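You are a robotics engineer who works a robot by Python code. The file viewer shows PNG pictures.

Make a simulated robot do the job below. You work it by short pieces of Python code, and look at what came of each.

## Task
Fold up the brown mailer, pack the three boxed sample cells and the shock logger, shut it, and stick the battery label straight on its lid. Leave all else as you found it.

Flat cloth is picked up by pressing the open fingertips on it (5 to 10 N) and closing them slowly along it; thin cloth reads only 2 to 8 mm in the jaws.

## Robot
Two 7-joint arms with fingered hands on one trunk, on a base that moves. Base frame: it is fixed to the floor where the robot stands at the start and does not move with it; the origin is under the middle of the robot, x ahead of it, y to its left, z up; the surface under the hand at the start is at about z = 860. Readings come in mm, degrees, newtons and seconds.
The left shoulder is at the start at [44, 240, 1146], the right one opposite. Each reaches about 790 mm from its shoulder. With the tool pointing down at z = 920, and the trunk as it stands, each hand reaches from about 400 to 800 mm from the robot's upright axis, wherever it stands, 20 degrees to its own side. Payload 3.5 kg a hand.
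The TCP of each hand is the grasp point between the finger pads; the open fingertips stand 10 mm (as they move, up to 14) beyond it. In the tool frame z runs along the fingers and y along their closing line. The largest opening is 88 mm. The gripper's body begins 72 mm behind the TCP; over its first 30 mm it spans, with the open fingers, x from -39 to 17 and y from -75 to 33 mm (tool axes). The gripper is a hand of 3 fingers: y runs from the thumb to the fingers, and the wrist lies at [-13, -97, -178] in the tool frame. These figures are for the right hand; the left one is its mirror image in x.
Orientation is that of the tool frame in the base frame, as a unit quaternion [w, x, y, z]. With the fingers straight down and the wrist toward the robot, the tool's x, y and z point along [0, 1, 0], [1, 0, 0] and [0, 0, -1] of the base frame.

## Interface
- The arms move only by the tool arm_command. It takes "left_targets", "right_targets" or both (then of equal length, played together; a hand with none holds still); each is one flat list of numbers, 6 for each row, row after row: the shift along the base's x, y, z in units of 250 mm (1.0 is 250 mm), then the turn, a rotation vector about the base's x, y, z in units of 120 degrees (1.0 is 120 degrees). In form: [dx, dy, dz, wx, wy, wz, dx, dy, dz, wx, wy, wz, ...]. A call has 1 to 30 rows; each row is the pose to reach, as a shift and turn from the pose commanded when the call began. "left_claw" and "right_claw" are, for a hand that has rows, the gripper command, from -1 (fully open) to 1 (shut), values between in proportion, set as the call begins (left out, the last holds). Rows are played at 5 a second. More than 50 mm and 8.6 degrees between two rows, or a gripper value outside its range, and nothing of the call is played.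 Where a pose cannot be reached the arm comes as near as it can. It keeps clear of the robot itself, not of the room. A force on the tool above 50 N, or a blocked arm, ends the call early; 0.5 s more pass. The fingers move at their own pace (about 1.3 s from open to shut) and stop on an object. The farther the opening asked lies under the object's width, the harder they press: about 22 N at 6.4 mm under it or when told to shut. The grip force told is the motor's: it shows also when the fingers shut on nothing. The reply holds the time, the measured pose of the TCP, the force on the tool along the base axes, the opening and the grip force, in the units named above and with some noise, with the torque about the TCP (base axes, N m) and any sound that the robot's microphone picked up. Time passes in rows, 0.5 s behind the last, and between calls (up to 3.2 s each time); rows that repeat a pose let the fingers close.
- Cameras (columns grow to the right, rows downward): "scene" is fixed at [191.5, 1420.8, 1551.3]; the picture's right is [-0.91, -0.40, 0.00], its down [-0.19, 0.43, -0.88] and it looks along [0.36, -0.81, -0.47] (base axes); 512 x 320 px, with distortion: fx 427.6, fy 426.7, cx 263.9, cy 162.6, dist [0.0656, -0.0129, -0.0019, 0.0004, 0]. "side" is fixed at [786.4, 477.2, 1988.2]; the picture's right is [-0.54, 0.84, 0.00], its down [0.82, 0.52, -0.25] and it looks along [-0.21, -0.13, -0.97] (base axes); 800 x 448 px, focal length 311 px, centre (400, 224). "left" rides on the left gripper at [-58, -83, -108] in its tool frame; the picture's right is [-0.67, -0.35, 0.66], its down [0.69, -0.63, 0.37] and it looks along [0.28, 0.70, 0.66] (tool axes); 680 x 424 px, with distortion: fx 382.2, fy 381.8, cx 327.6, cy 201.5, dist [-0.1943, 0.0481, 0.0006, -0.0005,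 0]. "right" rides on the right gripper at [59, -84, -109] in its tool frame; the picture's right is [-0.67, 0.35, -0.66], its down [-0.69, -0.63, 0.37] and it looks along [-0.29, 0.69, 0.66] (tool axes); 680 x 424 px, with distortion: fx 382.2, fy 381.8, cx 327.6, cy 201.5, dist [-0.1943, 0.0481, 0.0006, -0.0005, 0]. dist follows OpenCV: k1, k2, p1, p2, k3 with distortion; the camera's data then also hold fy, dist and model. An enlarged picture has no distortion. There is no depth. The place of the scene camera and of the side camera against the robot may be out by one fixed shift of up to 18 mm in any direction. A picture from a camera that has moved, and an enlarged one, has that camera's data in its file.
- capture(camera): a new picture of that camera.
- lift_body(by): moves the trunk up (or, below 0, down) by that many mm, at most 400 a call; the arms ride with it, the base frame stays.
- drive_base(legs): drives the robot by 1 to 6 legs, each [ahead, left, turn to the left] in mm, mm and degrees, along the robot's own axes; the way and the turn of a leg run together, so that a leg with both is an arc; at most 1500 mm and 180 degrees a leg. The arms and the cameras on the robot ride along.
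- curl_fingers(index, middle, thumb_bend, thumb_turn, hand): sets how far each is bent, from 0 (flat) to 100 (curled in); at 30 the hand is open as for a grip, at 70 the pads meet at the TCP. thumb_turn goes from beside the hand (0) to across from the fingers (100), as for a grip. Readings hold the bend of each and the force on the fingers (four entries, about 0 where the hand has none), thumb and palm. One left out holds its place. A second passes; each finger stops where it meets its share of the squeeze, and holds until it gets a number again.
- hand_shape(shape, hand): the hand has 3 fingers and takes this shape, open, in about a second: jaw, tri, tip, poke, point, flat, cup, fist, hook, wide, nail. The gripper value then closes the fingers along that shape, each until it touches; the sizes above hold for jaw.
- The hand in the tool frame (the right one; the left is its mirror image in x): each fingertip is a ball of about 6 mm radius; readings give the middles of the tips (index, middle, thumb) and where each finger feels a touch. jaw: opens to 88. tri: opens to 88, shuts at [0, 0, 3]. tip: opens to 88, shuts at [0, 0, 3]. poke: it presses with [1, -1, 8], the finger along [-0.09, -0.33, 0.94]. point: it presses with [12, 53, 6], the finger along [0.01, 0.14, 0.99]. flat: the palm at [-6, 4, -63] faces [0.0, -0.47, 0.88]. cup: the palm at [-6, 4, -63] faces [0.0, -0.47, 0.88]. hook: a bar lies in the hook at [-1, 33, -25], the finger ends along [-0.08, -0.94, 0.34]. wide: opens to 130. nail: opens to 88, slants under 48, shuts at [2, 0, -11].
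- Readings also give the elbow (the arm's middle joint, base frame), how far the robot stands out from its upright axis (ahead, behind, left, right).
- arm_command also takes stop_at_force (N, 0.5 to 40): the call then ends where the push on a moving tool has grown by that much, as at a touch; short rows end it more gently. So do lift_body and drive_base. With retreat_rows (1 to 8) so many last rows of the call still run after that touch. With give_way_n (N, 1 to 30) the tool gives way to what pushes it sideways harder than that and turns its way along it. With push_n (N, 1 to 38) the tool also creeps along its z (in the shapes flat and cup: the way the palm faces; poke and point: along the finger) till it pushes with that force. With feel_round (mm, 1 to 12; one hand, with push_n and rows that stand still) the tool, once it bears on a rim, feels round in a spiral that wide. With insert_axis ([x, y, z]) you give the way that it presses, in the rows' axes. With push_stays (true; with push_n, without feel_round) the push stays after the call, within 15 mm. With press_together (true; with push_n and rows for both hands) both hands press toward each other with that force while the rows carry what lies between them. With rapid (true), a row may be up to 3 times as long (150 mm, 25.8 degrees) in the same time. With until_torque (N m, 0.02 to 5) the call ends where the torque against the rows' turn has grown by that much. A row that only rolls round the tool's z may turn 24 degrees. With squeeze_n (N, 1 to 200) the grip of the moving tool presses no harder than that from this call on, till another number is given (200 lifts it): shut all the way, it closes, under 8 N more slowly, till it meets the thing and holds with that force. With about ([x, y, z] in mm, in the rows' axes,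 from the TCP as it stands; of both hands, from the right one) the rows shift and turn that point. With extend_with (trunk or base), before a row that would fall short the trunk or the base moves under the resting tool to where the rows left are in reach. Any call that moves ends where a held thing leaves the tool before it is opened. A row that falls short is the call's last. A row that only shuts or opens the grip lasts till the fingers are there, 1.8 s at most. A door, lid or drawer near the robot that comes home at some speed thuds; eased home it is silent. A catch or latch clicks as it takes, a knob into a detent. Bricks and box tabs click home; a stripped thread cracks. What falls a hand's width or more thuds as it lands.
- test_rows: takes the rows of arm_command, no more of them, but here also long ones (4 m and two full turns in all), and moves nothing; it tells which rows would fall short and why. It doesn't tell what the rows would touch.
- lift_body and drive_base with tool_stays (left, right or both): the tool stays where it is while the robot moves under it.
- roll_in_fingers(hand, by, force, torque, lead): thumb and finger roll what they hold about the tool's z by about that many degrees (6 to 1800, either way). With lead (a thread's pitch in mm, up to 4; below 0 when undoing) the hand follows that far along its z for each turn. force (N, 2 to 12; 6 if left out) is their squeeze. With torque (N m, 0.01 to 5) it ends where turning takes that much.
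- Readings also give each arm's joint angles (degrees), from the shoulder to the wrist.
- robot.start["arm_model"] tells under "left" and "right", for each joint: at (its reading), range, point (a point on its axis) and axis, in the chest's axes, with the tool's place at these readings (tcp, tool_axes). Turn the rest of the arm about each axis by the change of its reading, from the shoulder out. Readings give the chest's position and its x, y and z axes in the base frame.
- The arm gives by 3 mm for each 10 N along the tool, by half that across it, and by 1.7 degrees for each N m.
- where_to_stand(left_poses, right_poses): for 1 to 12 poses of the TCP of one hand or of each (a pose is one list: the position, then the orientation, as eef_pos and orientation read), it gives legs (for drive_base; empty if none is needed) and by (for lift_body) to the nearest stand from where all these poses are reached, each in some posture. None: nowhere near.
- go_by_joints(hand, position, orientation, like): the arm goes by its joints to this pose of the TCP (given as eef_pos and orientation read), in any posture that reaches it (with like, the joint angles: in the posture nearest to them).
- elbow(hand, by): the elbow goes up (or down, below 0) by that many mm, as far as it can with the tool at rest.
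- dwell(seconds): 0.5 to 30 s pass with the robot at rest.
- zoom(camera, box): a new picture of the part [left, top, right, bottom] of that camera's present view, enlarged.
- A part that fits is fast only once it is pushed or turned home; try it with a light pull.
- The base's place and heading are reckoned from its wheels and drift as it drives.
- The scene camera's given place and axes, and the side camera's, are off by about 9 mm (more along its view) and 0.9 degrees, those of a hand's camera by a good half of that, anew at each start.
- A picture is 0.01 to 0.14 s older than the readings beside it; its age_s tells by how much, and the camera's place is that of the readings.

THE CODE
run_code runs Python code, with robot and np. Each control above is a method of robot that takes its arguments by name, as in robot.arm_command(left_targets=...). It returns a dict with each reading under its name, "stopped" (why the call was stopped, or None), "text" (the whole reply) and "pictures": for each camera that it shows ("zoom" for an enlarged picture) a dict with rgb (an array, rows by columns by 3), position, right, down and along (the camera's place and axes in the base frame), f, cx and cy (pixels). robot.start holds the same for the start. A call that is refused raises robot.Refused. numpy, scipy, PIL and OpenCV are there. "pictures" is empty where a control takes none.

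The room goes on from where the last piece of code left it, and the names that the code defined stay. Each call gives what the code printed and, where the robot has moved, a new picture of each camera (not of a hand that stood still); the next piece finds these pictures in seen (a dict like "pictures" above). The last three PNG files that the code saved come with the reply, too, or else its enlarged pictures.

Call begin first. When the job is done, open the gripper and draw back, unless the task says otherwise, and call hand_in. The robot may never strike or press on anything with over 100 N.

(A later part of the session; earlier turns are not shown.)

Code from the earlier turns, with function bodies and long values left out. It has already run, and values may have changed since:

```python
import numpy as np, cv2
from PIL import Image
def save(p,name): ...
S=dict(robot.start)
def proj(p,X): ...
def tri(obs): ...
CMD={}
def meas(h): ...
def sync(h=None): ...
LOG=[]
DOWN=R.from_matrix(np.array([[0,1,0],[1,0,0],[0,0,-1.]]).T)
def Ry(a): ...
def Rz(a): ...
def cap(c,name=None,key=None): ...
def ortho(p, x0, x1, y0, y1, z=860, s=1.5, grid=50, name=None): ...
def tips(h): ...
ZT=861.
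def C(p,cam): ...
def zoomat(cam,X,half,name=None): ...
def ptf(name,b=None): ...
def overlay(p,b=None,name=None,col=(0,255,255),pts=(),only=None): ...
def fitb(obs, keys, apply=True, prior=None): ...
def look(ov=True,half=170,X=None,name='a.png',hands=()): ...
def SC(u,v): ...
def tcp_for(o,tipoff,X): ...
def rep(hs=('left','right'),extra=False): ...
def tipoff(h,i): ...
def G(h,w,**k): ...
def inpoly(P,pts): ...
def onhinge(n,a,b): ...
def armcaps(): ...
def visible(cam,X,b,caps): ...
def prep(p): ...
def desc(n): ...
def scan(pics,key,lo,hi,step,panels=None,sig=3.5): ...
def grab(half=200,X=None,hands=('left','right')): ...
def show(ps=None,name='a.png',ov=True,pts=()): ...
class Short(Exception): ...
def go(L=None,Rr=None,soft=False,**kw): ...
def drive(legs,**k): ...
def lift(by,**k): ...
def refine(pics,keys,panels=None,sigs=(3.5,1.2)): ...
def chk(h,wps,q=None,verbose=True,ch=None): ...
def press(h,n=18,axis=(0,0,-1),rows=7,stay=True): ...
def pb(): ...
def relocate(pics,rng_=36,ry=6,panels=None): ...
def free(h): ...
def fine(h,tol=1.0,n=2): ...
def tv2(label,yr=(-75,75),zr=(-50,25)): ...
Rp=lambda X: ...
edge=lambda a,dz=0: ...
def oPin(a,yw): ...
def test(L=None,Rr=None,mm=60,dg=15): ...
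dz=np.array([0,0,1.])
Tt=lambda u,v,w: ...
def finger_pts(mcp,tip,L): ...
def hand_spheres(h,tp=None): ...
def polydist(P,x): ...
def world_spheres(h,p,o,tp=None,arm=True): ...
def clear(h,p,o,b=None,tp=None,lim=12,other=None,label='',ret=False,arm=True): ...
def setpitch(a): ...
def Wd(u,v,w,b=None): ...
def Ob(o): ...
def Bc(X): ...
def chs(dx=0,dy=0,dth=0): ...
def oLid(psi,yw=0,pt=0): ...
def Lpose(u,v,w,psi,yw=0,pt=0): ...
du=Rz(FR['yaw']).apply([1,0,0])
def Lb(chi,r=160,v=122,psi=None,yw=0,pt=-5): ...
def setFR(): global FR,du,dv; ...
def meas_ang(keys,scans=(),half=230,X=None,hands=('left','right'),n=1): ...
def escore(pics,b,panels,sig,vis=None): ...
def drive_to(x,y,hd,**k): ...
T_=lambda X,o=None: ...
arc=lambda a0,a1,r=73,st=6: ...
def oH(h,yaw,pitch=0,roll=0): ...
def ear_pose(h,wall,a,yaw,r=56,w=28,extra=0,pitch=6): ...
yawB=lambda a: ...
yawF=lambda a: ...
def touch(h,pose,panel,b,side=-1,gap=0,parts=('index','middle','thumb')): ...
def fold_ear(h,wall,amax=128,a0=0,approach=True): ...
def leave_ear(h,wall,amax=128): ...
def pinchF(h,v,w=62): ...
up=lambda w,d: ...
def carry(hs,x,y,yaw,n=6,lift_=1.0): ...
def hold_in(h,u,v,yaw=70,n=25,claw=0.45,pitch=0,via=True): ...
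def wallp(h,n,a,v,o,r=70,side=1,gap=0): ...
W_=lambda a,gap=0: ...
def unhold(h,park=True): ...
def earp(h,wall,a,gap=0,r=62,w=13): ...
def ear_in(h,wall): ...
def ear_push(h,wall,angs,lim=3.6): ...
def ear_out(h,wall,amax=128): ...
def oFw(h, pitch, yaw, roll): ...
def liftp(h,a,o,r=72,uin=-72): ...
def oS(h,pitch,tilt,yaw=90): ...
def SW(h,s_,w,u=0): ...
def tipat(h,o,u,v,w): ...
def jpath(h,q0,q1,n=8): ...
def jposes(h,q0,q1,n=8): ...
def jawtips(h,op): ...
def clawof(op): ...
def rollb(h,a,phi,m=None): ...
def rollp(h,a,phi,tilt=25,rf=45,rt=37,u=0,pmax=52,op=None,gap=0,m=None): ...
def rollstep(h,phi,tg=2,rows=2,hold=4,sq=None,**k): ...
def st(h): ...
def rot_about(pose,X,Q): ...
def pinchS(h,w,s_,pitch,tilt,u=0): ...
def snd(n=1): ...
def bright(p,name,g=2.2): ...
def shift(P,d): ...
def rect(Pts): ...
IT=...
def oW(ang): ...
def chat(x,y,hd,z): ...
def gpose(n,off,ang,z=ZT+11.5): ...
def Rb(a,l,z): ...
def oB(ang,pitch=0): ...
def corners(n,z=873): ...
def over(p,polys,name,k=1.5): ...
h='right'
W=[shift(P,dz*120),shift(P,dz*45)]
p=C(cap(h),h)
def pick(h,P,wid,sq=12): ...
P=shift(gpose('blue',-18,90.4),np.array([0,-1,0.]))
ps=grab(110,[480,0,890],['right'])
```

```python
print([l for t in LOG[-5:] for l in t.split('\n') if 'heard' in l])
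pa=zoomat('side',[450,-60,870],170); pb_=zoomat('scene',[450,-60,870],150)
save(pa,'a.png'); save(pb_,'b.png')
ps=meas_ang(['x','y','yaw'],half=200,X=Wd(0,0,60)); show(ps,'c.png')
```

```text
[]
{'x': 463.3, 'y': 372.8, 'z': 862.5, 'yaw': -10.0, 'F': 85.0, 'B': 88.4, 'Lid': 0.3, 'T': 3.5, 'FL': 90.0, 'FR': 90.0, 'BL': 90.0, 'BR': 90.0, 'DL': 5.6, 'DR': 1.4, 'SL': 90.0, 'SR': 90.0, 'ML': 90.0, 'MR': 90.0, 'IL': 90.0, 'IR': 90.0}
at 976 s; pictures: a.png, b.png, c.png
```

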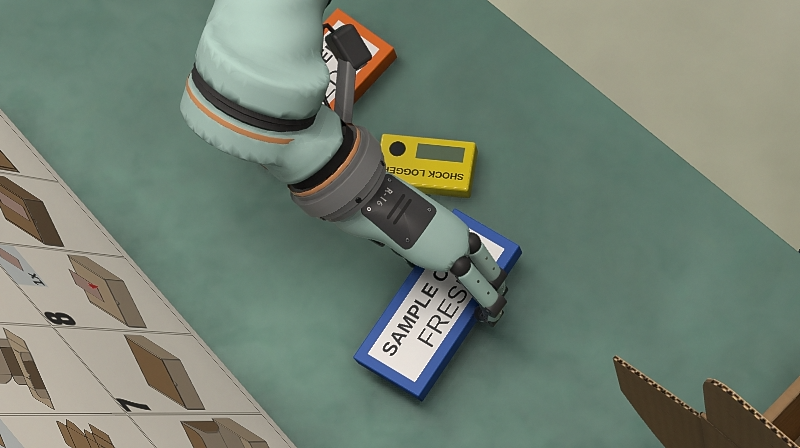

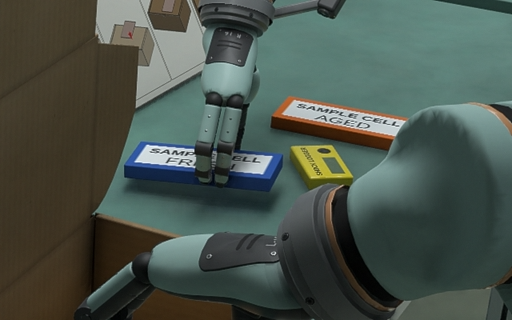

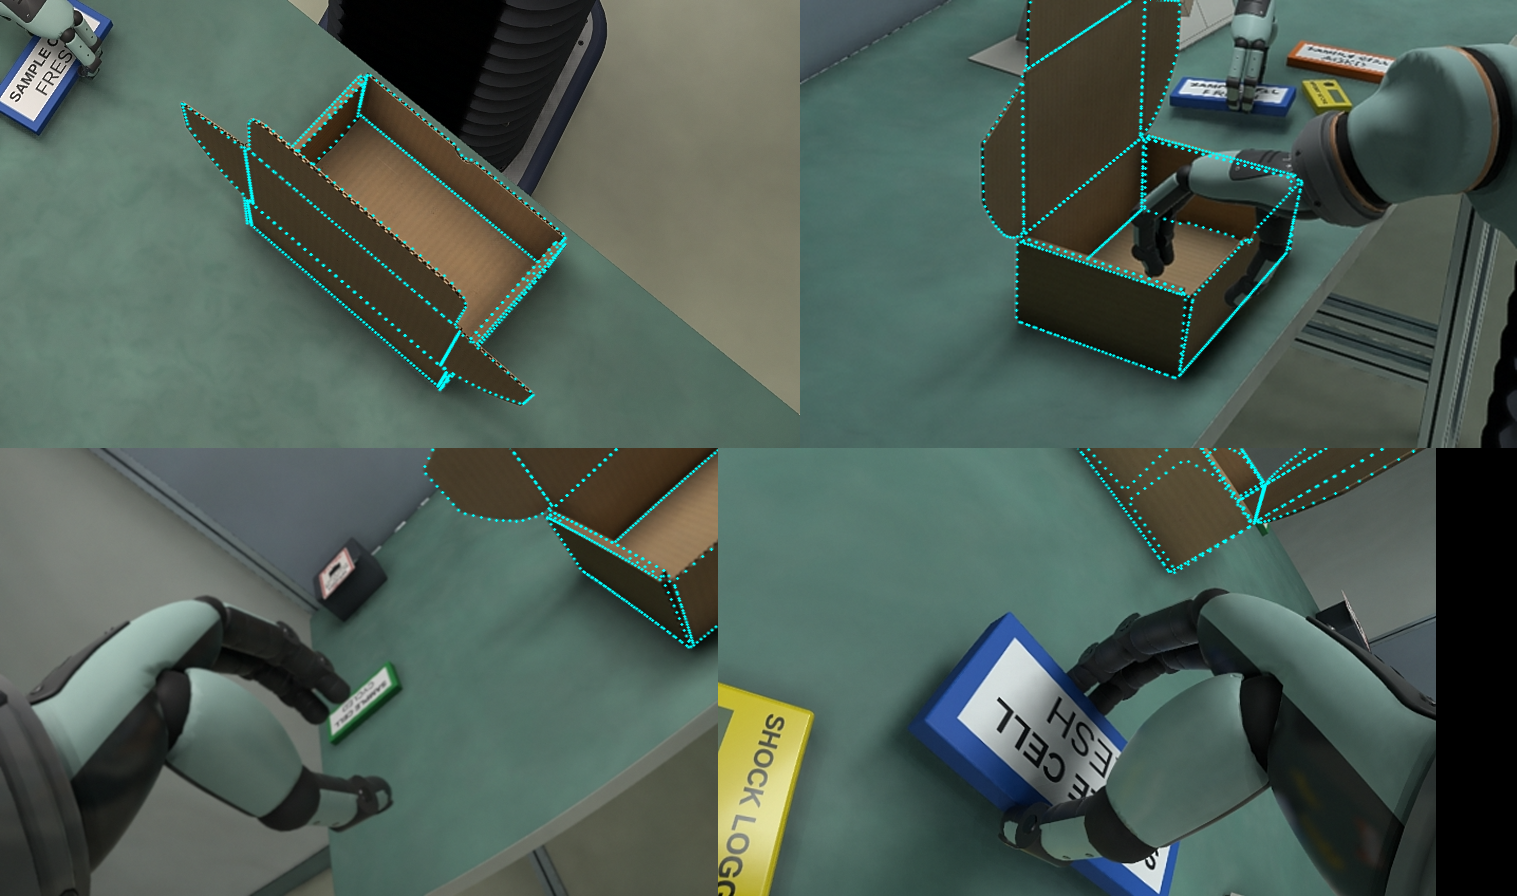

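```python
T=[tri([(pa,*a),(pb_,*b)]) for a,b in zip([(455,210),(521,247),(420,397),(354,358)],[(283,154),(270,178),(124,164),(139,142)])]
Pts=np.array([t[0] for t in T]); print(Pts.round(1),[t[1] for t in T]); print(rect(Pts)); pt,ot=meas(h); print(ot.inv().apply(Pts-pt).round(1))
P1=(Wd(-15,40,12),oH(h,90))
W=[shift(CMD[h],dz*60-du*15),(Wd(-45,-230,120),oH(h,92)),(Wd(-40,-60,120),oH(h,90)),(Wd(-20,40,115),oH(h,90)),shift(P1,dz*100)]
for x in W[1:]+[P1]: clear(h,*x,lim=14)
if chk(h,W+[P1]):
    sync(h); G(h,W,mm=22,hold=2); fine(h,n=1)
ps=grab(130,Wd(0,30,70),['right']); show(ps,'c.png')
```

```text
[[425.1 -24.6 896.6]
 [424.7  31.9 898. ]
 [553.5  32.3 888.6]
 [554.5 -23.8 886.8]] [[1.2, 1.2], [1.1, 1.1], [0.8, 0.8], [0.1, 0.1]]
(array([489.5,   3.9, 892.5]), np.float64(129.1), np.float64(56.3), np.float64(0.3))
[[ 46.2 -27.   -3.6]
 [ 46.3  29.5  -5. ]
 [-82.5  29.1   4.1]
 [-83.2 -27.    6. ]]
 right clear
 right clear
 right clear
 right clear
 right index2/base:2 thumb2/base:3 middle2/base:3 index2/table:5 thumb2/table:6 middle2/table:6 middle1/base:14
chk right ok (19, 1, [47.0, 57.0, -37.0, 125.0, 106.0, -83.0, 12.0]) end [ 68.  11. -62.  69.  84. -63.   5.] elbow [ 332.   56. 1067.]
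R [456.4 414.6 978.5] z [-0. -0. -1.] F [-0.02, 0.14, -1.23] ff [6.6, 4.0, 0.0, 0.0, 10.6, 0.1] op 50.6 err [ 0.9 -0.2  2.5] 0.4 
R [454.9 415.7 974.9] z [ 0.    0.01 -1.  ] F [0.2, 0.16, -1.31] ff [6.6, 4.0, 0.0, 0.0, 10.7, 0.0] op 50.6 err [-0.6  0.9 -1.1] 0.5
at 983 s; pictures: scene, right, side, c.png
```

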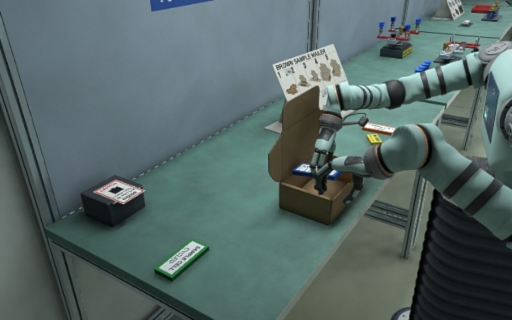

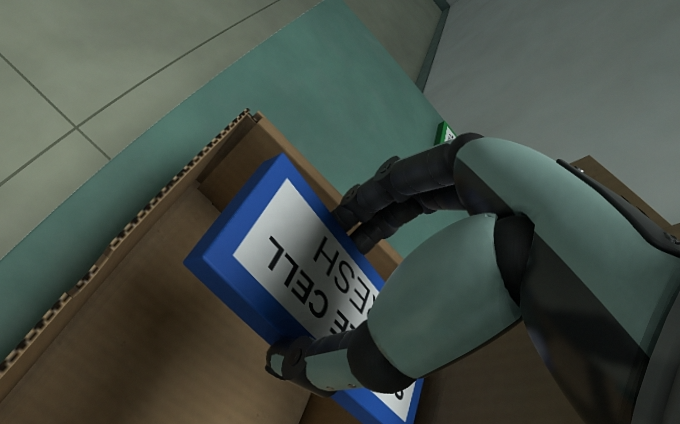

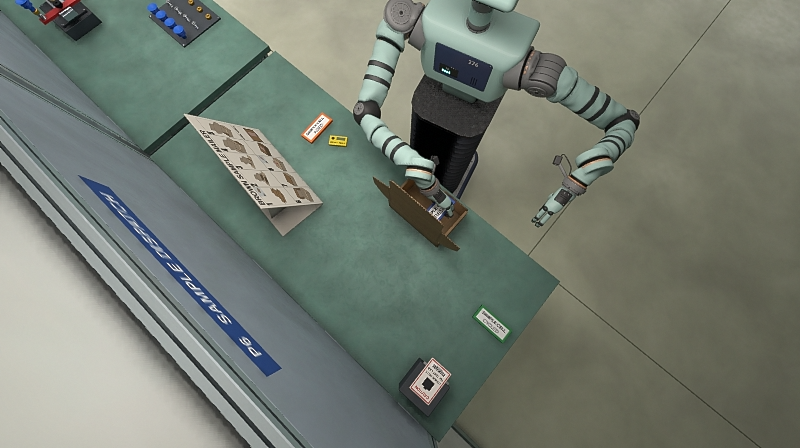

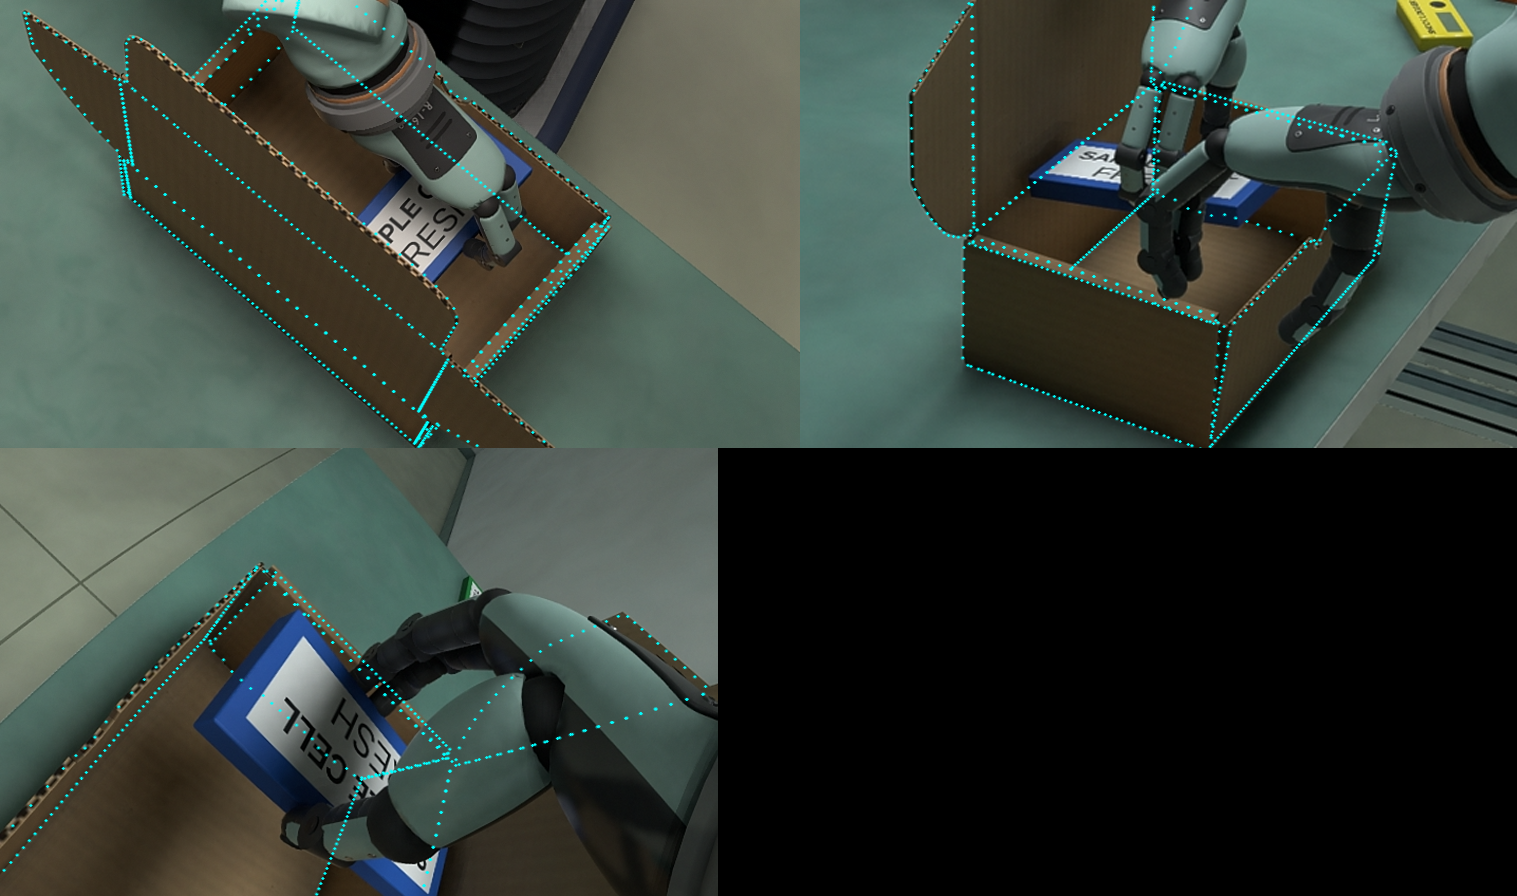

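```python
def place(h,P,wid,up=105,pre=10):
    c=h[0]+'c'; sync(h)
    r=G(h,[shift(P,dz*70),shift(P,dz*pre)],mm=12,hold=2,quiet=True,soft=True); 
    assert not r['stopped'] and np.linalg.norm(r[h+'_mean force'])<2.5, r[h+'_mean force']
    fine(h,n=1)
    r=G(h,[shift(P,-dz*3)],mm=2,hold=2,stop_at_force=2.5); print('w',Bc(meas(h)[0]))
    r=G(h,(None,None),hold=4,soft=True,**{c:clawof(wid+10)}); sync(h)
    G(h,[shift(CMD[h],dz*15),shift(CMD[h],dz*up)],mm=14,soft=True,quiet=True); print(snd(4))
P1=(Wd(-15,40,12),oS(h,0,3))
place(h,P1,56)
ps=grab(130,Wd(0,30,30),['right']); show(ps,'c.png',ov=False)
```

```text
R [455.2 415.4 885.2] z [ 0.05 -0.01 -1.  ] F [-0.02, 0.33, -1.0] ff [6.2, 4.7, 0.0, 0.0, 10.9, 0.1] op 50.6 err [-0.3  0.6 -0.8] 0.4 
R [455.9 416.7 874.4] z [ 0.05 -0.01 -1.  ] F [0.4, -0.4, -0.8] ff [5.9, 5.0, 0.0, 0.1, 10.8, 0.0] op 51.0 err [0. 0. 0.] 0.0 STOP stopped in row 8 (right hand): the force on the tool changed
w [-14.9  41.9  10.4]
R [456.2 416.5 873.9] z [ 0.05 -0.01 -1.  ] F [0.09, -0.03, 0.26] ff [0.0, 0.1, 0.0, 0.0, 0.0, 0.0] op 67.4 err [ 0.3 -0.2 -0.5] 0.0 
[]
at 992 s; pictures: scene, right, side, c.png
```

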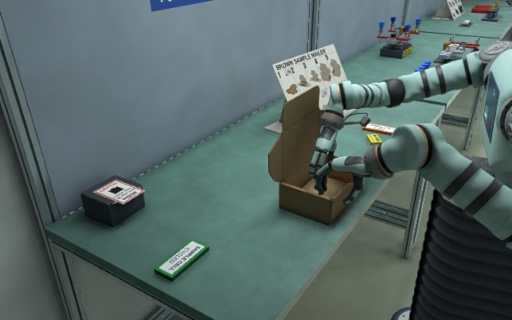

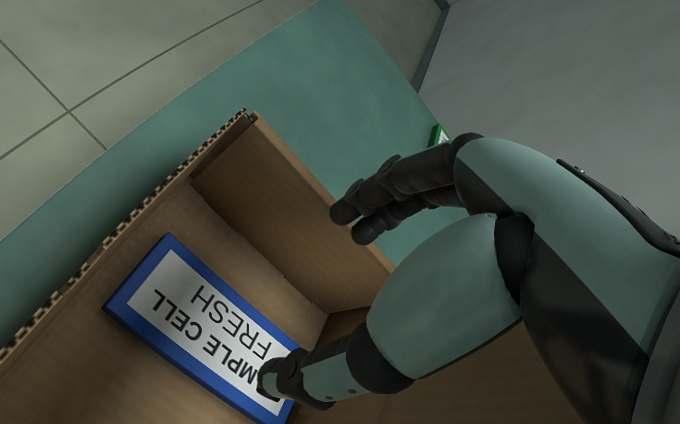

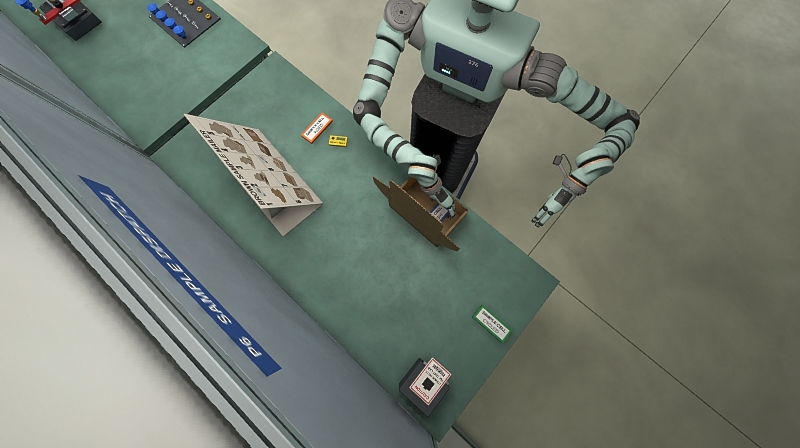

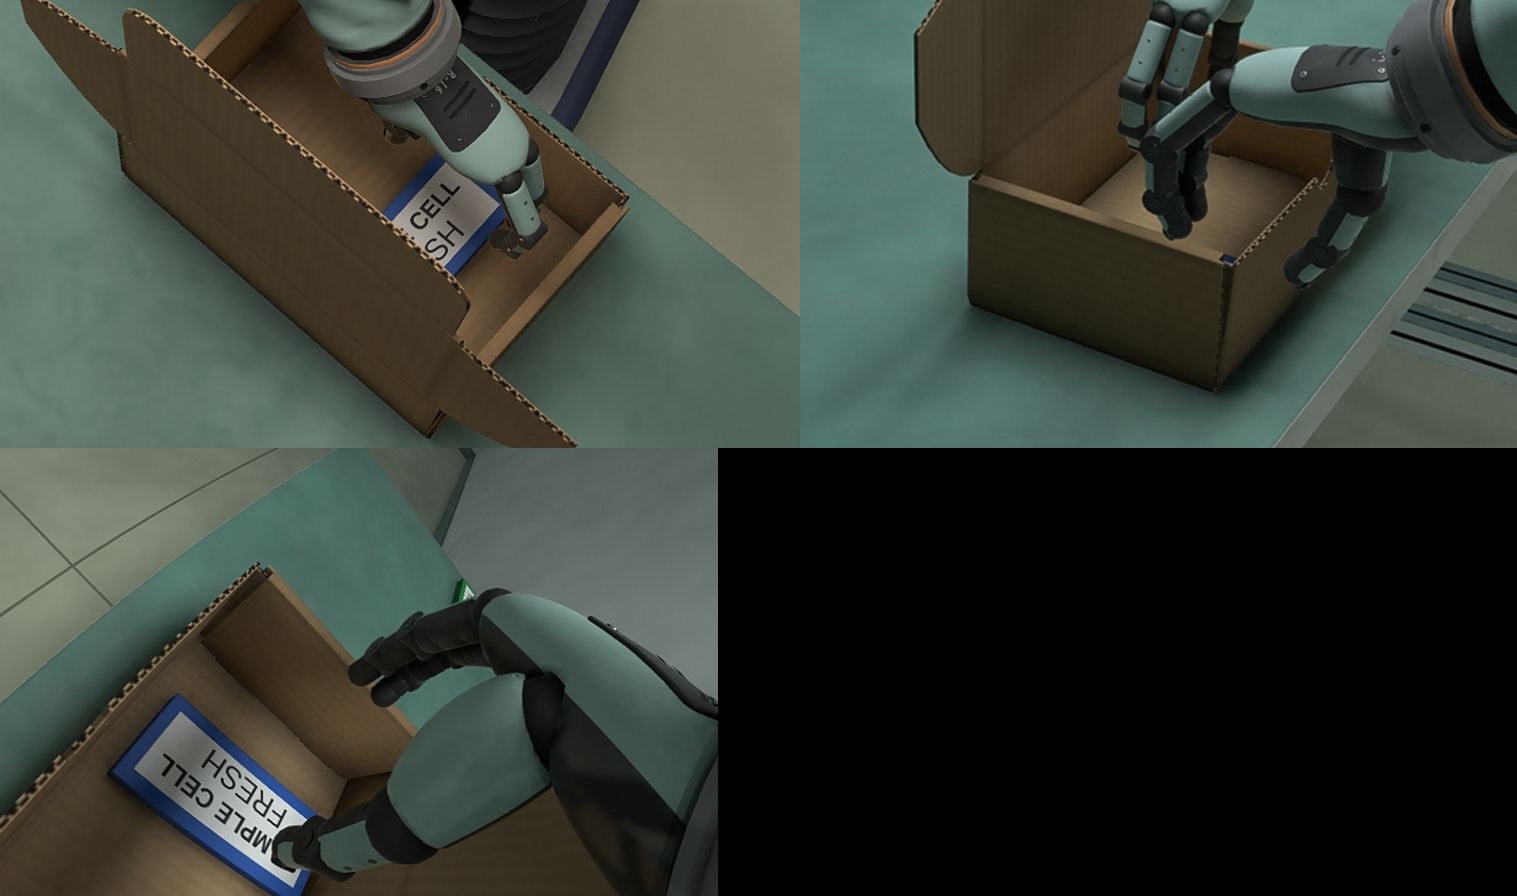

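```python
def locate(n,name=None,half=130):
    it=IT[n]; c=it['c']; p=zoomat('side',np.r_[c,873],half); s=3; x0,x1,y0,y1=c[0]-half,c[0]+half,c[1]-half,c[1]+half
    im=ortho(p,x0,x1,y0,y1,z=873,s=s,grid=0); hsv=cv2.cvtColor(im,cv2.COLOR_RGB2HSV).astype(int)
    if n=='logger': m=(hsv[...,0]>20)&(hsv[...,0]<36)&(hsv[...,1]>130)&(hsv[...,2]>150)
    else: m=(hsv[...,1]<40)&(hsv[...,2]>165)
    m=cv2.morphologyEx(m.astype(np.uint8),cv2.MORPH_CLOSE,np.ones((9,9),np.uint8))
    cs,_=cv2.findContours(m,cv2.RETR_EXTERNAL,cv2.CHAIN_APPROX_NONE); best=None
    for k in cs:
        if cv2.contourArea(k)<1500*s*s: continue
        B=cv2.boxPoints(cv2.minAreaRect(k)); Pts=np.array([[x1-(v+.5)/s,y1-(u+.5)/s,873] for u,v in B]); r=rect(Pts)
        d=np.linalg.norm(r[0][:2]-c)
        if r[1]<135 and (best is None or d<best[0]): best=(d,r)
    r=best[1]; print(n,r,'moved',round(best[0],1)); it['c']=r[0][:2]; it['yaw']=float(r[3])
    if name: over(p,[corners(n)],name,k=1)
locate('orange','a.png'); IT['logger']['c']=np.array([400.,-80]); locate('logger','b.png'); locate('green','c.png')
```

```text
orange (array([ 394.6, -183. ,  873. ]), np.float64(113.8), np.float64(39.6), np.float64(-5.6)) moved 1.5
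logger (array([398.2, -75.4, 873. ]), np.float64(69.4), np.float64(39.7), np.float64(-64.0)) moved 4.9
green (array([689.4, 772.1, 873. ]), np.float64(114.4), np.float64(40.2), np.float64(80.5)) moved 0.3
at 992 s; pictures: a.png, b.png, c.png
```

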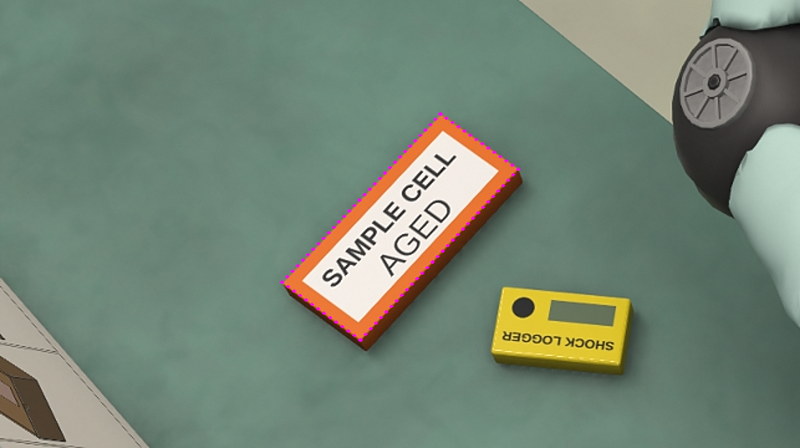

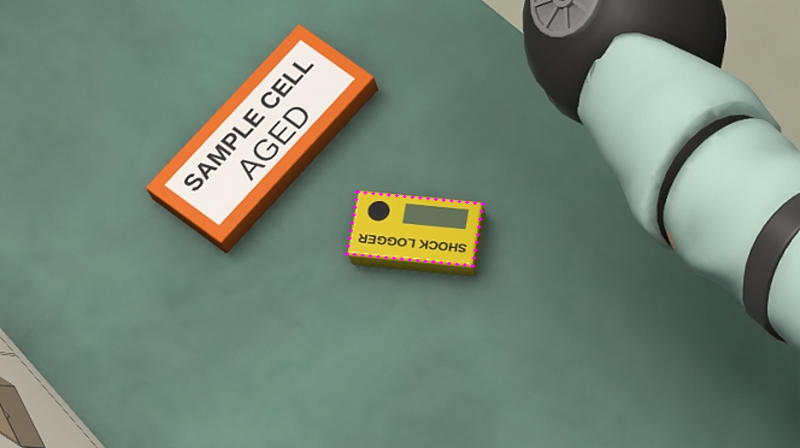

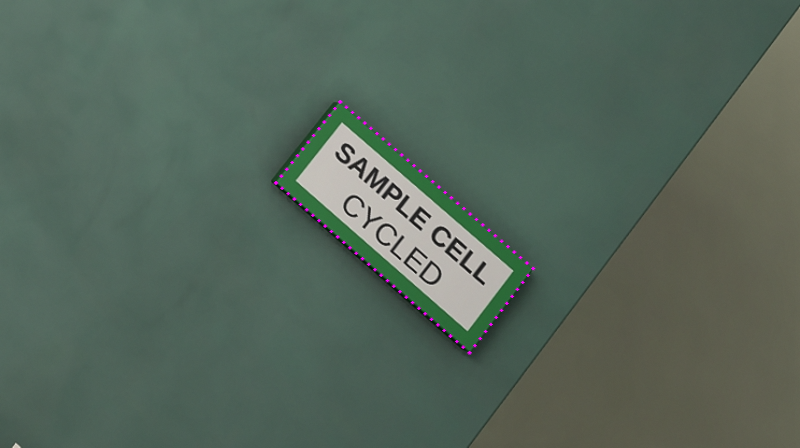

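```python
P=gpose('orange',-8,IT['orange']['yaw']+90); sync(h)
W=[(Wd(-30,-60,125),oH(h,90)),(Wd(-20,-230,115),oH(h,90)),(np.array([450,-60,950.]),oW(84)),shift(P,dz*60),shift(P,dz*40)]
if chk(h,W+[P]):
    G(h,W[:4],rc=clawof(72),quiet=True); sync(h); G(h,W[4:],mm=15,hold=2); fine(h,n=1)
    p=C(cap(h),h); over(p,[corners('orange'),corners('logger')],'a.png')
```

```text
chk right ok (21, 3, [4.0, 76.0, 1.0, 91.0, 143.0, -99.0, -50.0]) end [   5.   66.    0.   87.  134. -100.  -53.] elbow [ 104. -267. 1071.]
R [ 385.6 -179.   914. ] z [ 0.  0. -1.] F [-0.02, -0.11, 0.17] ff [0.0, 0.1, 0.0, 0.0, 0.1, 0.0] op 73.4 err [-1.   3.2  1.5] 0.3 
R [ 386.9 -182.3  911.9] z [-0.  0. -1.] F [0.04, -0.36, 0.28] ff [0.0, 0.0, 0.0, 0.0, 0.0, 0.0] op 73.4 err [ 0.3 -0.1 -0.6] 0.4
at 998 s; pictures: scene, right, side, a.png
```

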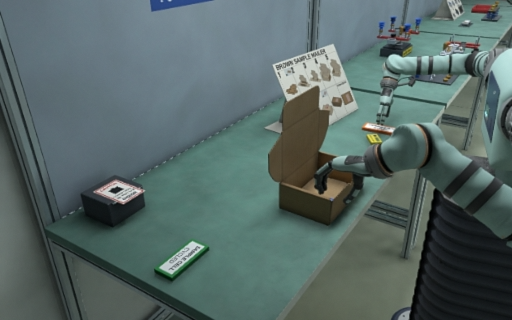

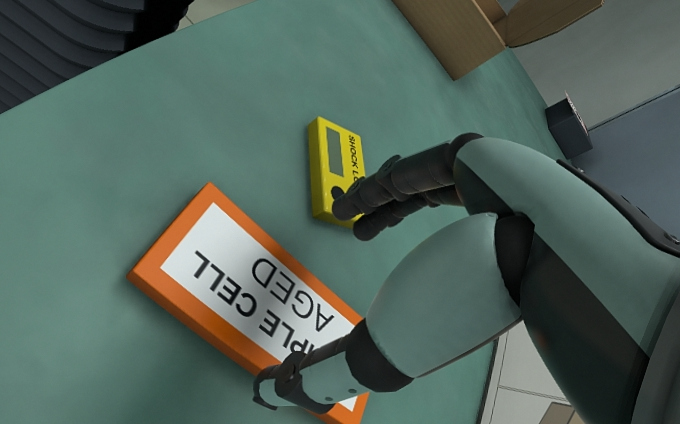

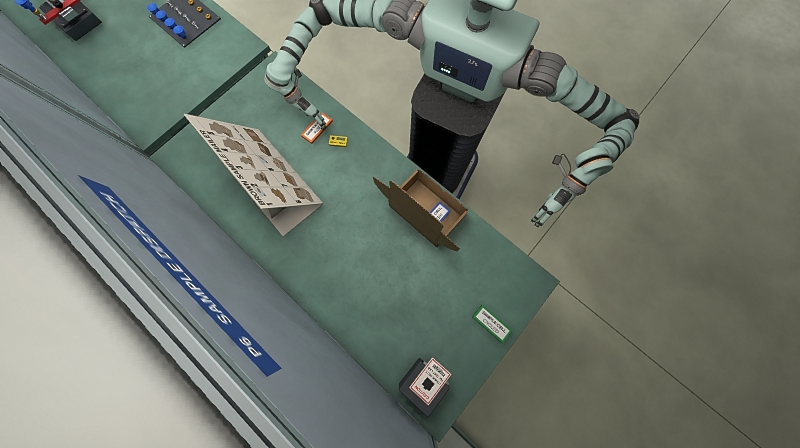

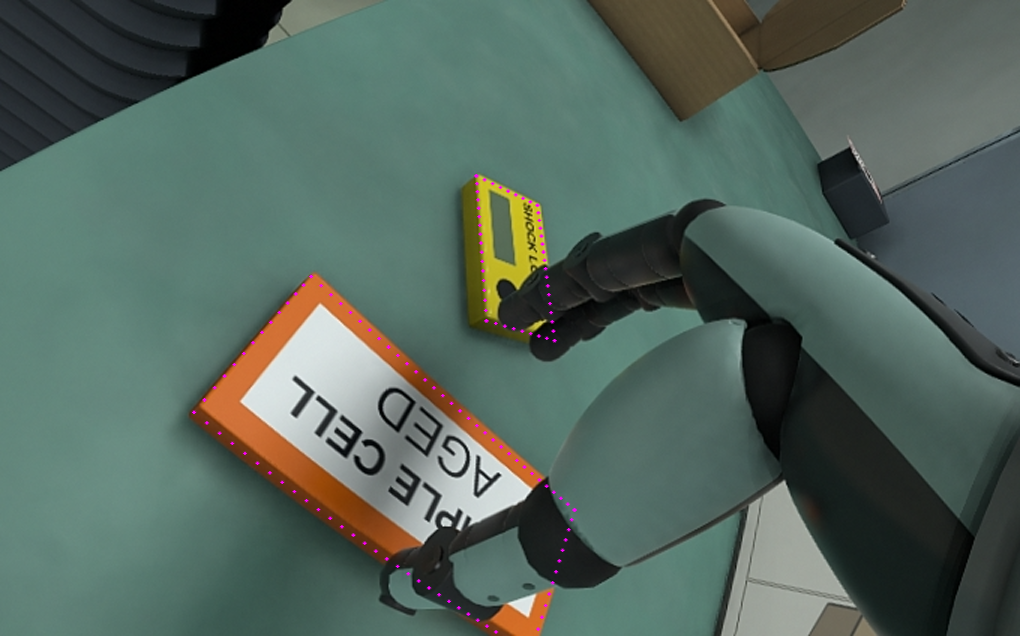

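```python
P=shift(P,np.array([0,0.8,-1.0])); pick(h,P,56)
P2=(Wd(-5,-40,12),oS(h,0,1.5))
W=[shift(CMD[h],dz*35),(np.array([440,-60,950.]),oW(84)),(Wd(-45,-230,118),oH(h,90)),(Wd(-30,-60,118),oH(h,90)),(Wd(-12,-40,115),oH(h,90)),shift(P2,dz*100)]
for x in W[2:]+[P2]: clear(h,*x,lim=14)
if chk(h,W+[P2]):
    sync(h); G(h,W,mm=24,hold=2); fine(h,n=1)
ps=grab(130,Wd(0,-30,70),['right']); show(ps,'c.png')
```

```text
R [ 390.5 -181.   871.5] z [ 0.  0. -1.] F [-0.19, 0.07, -0.13] ff [0.0, 0.1, 0.1, 0.0, 0.0, 0.1] op 73.4 err [3.9 0.4 0. ] 0.2 
tips z [6.9 6.8 7.5]
R [ 390.4 -180.9  871.4] z [ 0.  0. -1.] F [0.02, 0.15, -0.06] ff [6.5, 4.8, 0.0, 0.0, 11.1, 0.0] op 50.2 err [ 3.8  0.5 -0.1] 0.2 
tips z [6.  7.4 6.2]
R [ 388.3 -181.5  892. ] z [-0.01  0.   -1.  ] F [0.19, -0.04, -1.19] ff [6.4, 4.7, 0.1, 0.1, 11.0, 0.0] op 50.2 err [ 1.7 -0.1  0.5] 0.4 
 right clear
 right clear
 right clear
 right clear
 right index2/base:1 thumb2/base:3 middle2/base:3 index2/table:4 thumb2/table:6 middle2/table:6 middle1/base:14
chk right ok (19, 2, [45.0, 55.0, -35.0, 125.0, 104.0, -85.0, 15.0]) end [ 59.  23. -57.  86.  82. -69.   6.] elbow [ 319.  -22. 1043.]
R [452.2 335.2 975.7] z [ 0.03 -0.01 -1.  ] F [0.45, -0.33, -0.98] ff [6.0, 5.0, 0.0, 0.0, 11.0, 0.0] op 50.9 err [ 0.8  0.9 -0.3] 0.4 
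R [451.9 333.4 976.9] z [ 0.03 -0.01 -1.  ] F [-0.3, -0.17, -1.04] ff [6.2, 4.9, 0.1, 0.1, 11.0, 0.1] op 50.8 err [ 0.5 -0.9  0.9] 0.4
at 1013 s; pictures: scene, right, side, c.png
```

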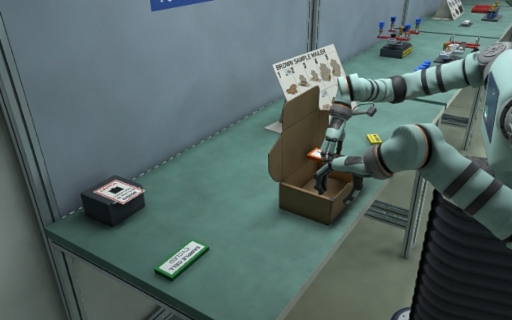

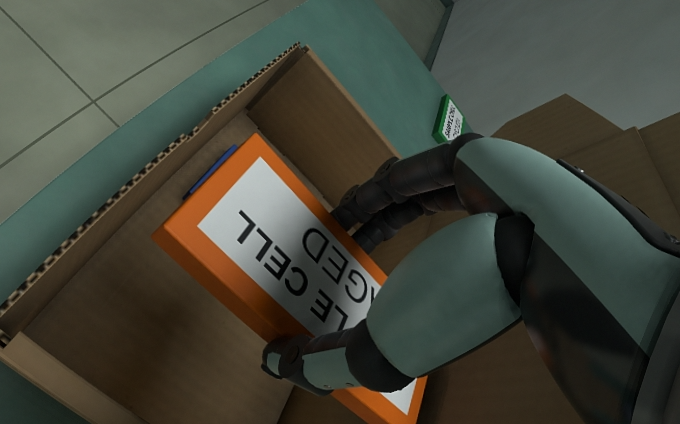

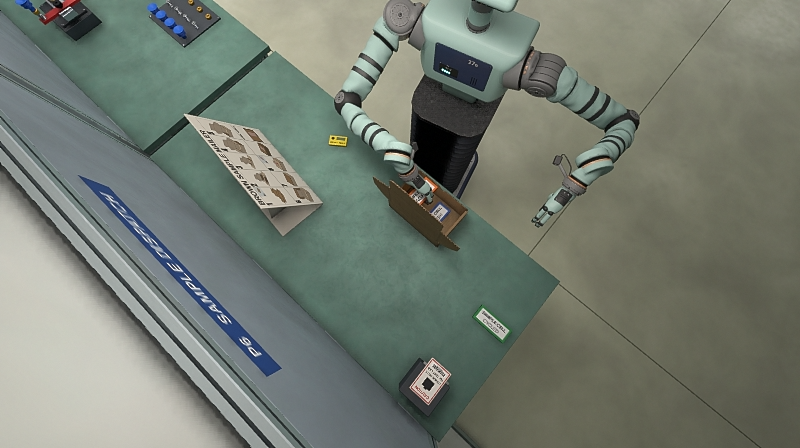

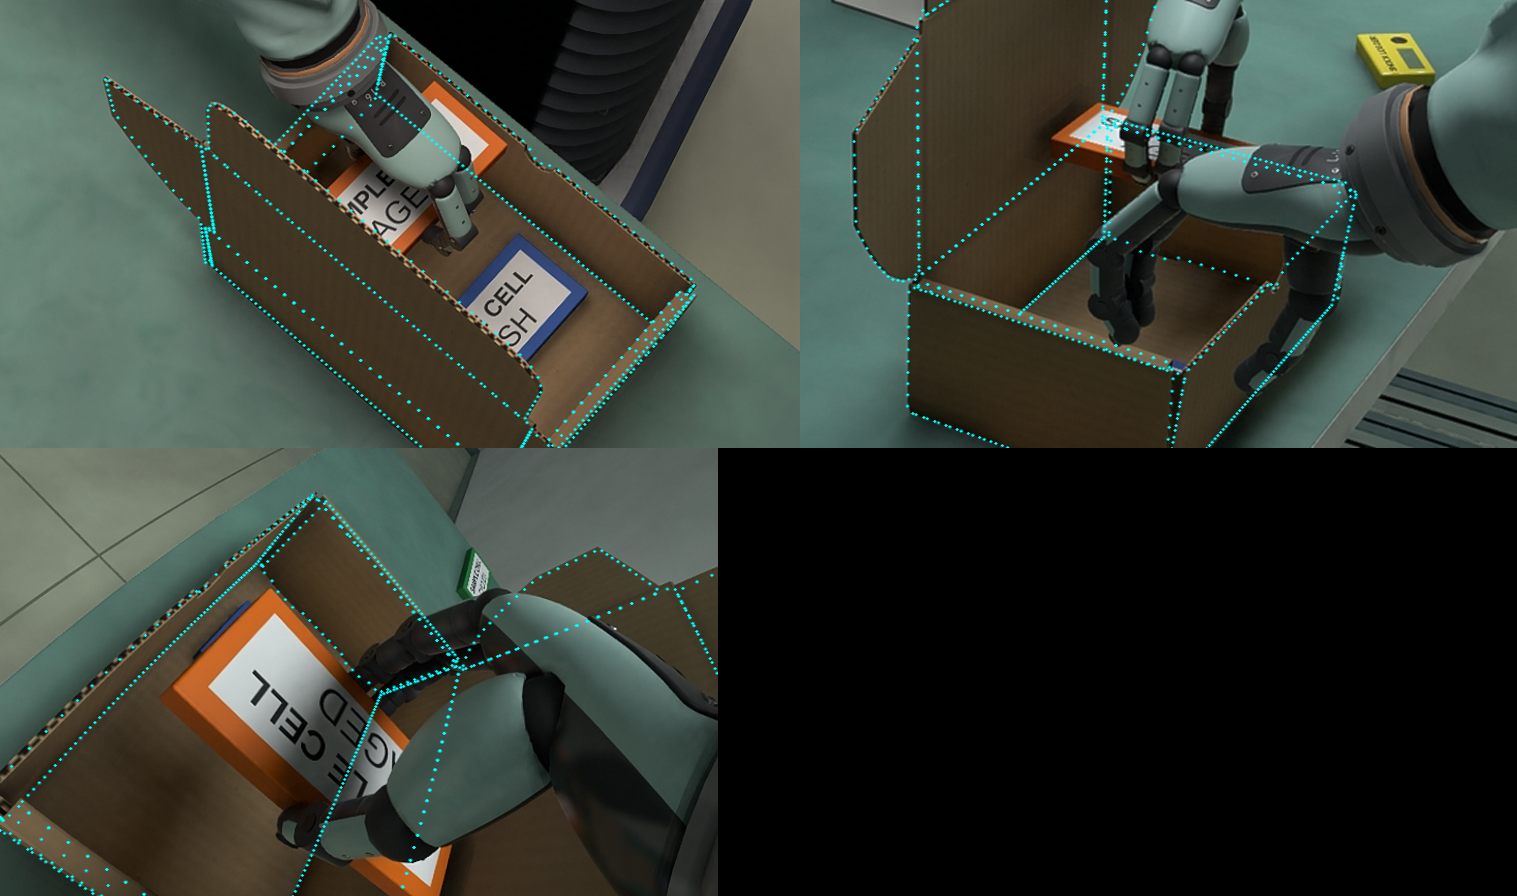

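```python
P2=(Wd(-1,-40,11),oS(h,0,0.5)); clear(h,*shift(P2,dz*80),lim=14)
place(h,P2,56)
locate('logger')
ps=grab(130,Wd(0,-30,30),['right']); show(ps,'c.png',ov=False)
```

```text
right clear
R [455.1 334.8 884.7] z [ 0. -0. -1.] F [-0.11, 0.18, -0.99] ff [5.8, 5.7, 0.1, 0.1, 11.6, 0.0] op 50.8 err [-0.3  1.2 -0.3] 0.3 
R [453.8 334.1 875. ] z [ 0. -0. -1.] F [-0.6, -0.7, -1.3] ff [5.9, 5.6, 0.0, 0.1, 11.4, 0.0] op 50.6 err [0. 0. 0.] 0.0 STOP stopped in row 8 (right hand): the force on the tool changed
w [ -2.6 -39.8  11. ]
R [453.2 334.7 873.8] z [ 0. -0. -1.] F [-0.2, -0.08, 0.01] ff [0.0, 0.0, 0.0, 0.1, 0.0, 0.1] op 66.6 err [-0.6  0.6 -1.2] 0.0 
[]
logger (array([398.3, -75.6, 873. ]), np.float64(69.2), np.float64(39.5), np.float64(-64.0)) moved 0.2
at 1022 s; pictures: scene, right, side, c.png
```

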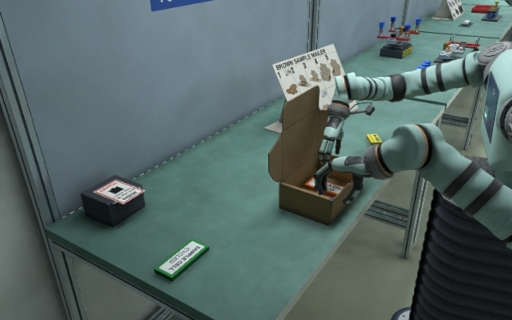

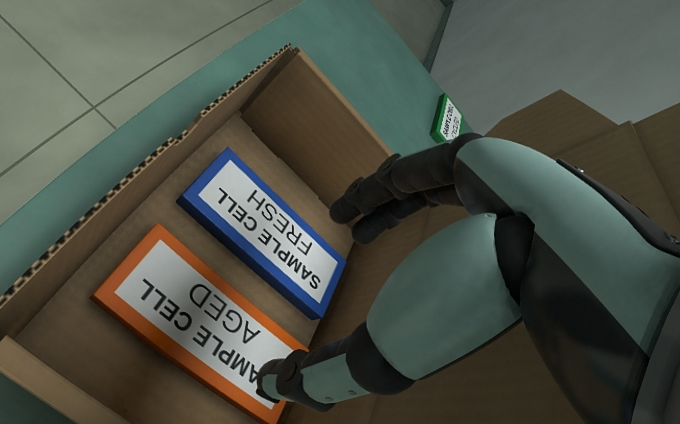

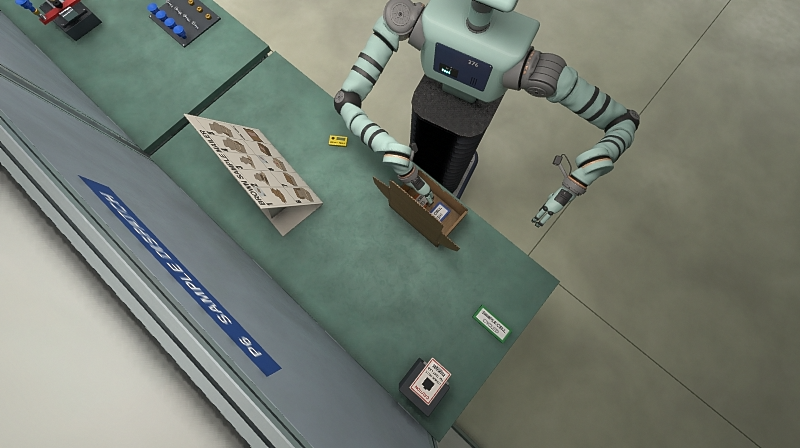

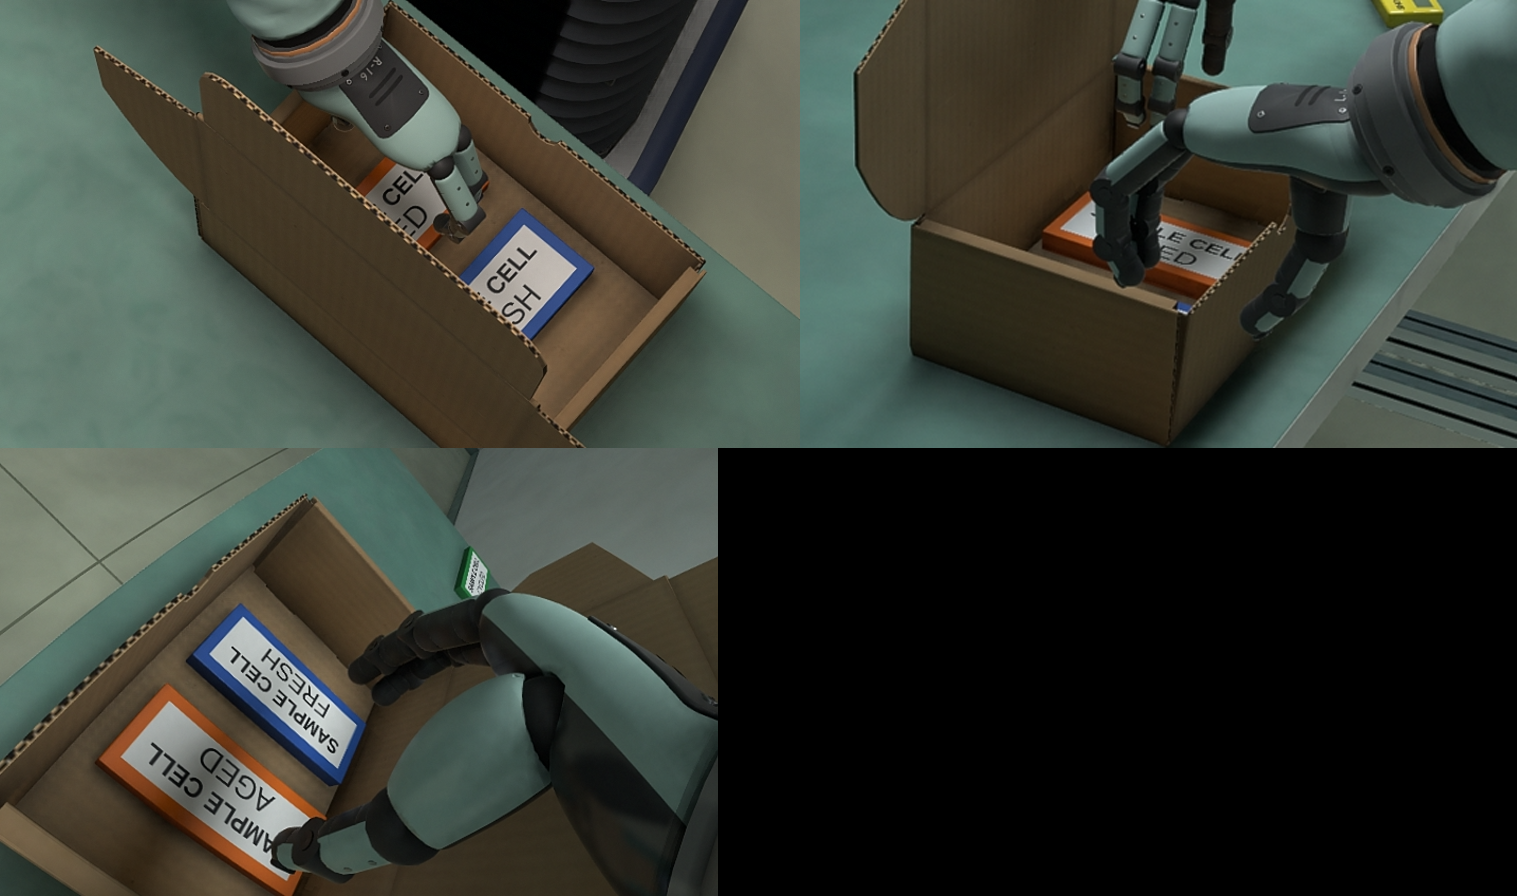

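```python
P=gpose('logger',0,IT['logger']['yaw']+90,z=ZT+11); sync(h)
W=[(Wd(-25,-60,125),oH(h,90)),(Wd(-10,-230,110),oH(h,80)),(np.array([440,-50,935.]),oW(45)),shift(P,dz*45),shift(P,dz*35)]
if chk(h,W+[P]):
    G(h,W[:4],rc=clawof(56),quiet=True); sync(h); G(h,W[4:],mm=15,hold=2); fine(h,n=1)
    p=C(cap(h),h); over(p,[corners('logger')],'a.png')
```

```text
chk right ok (18, 3, [1.0, 89.0, -15.0, 126.0, 73.0, -46.0, 38.0]) end [  1.  81. -20. 123.  67. -47.  36.] elbow [  94. -290. 1133.]
R [398.  -76.4 908.9] z [ 0.    0.01 -1.  ] F [-0.13, -0.14, -0.13] ff [0.0, 0.0, 0.0, 0.0, 0.1, 0.0] op 56.6 err [-0.3 -0.8  1.9] 0.5 
R [397.6 -75.4 906.1] z [ 0.01 -0.   -1.  ] F [-0.46, 0.13, -0.32] ff [0.1, 0.0, 0.0, 0.1, 0.0, 0.0] op 56.6 err [-0.7  0.2 -0.9] 0.5
at 1027 s; pictures: scene, right, side, a.png
```

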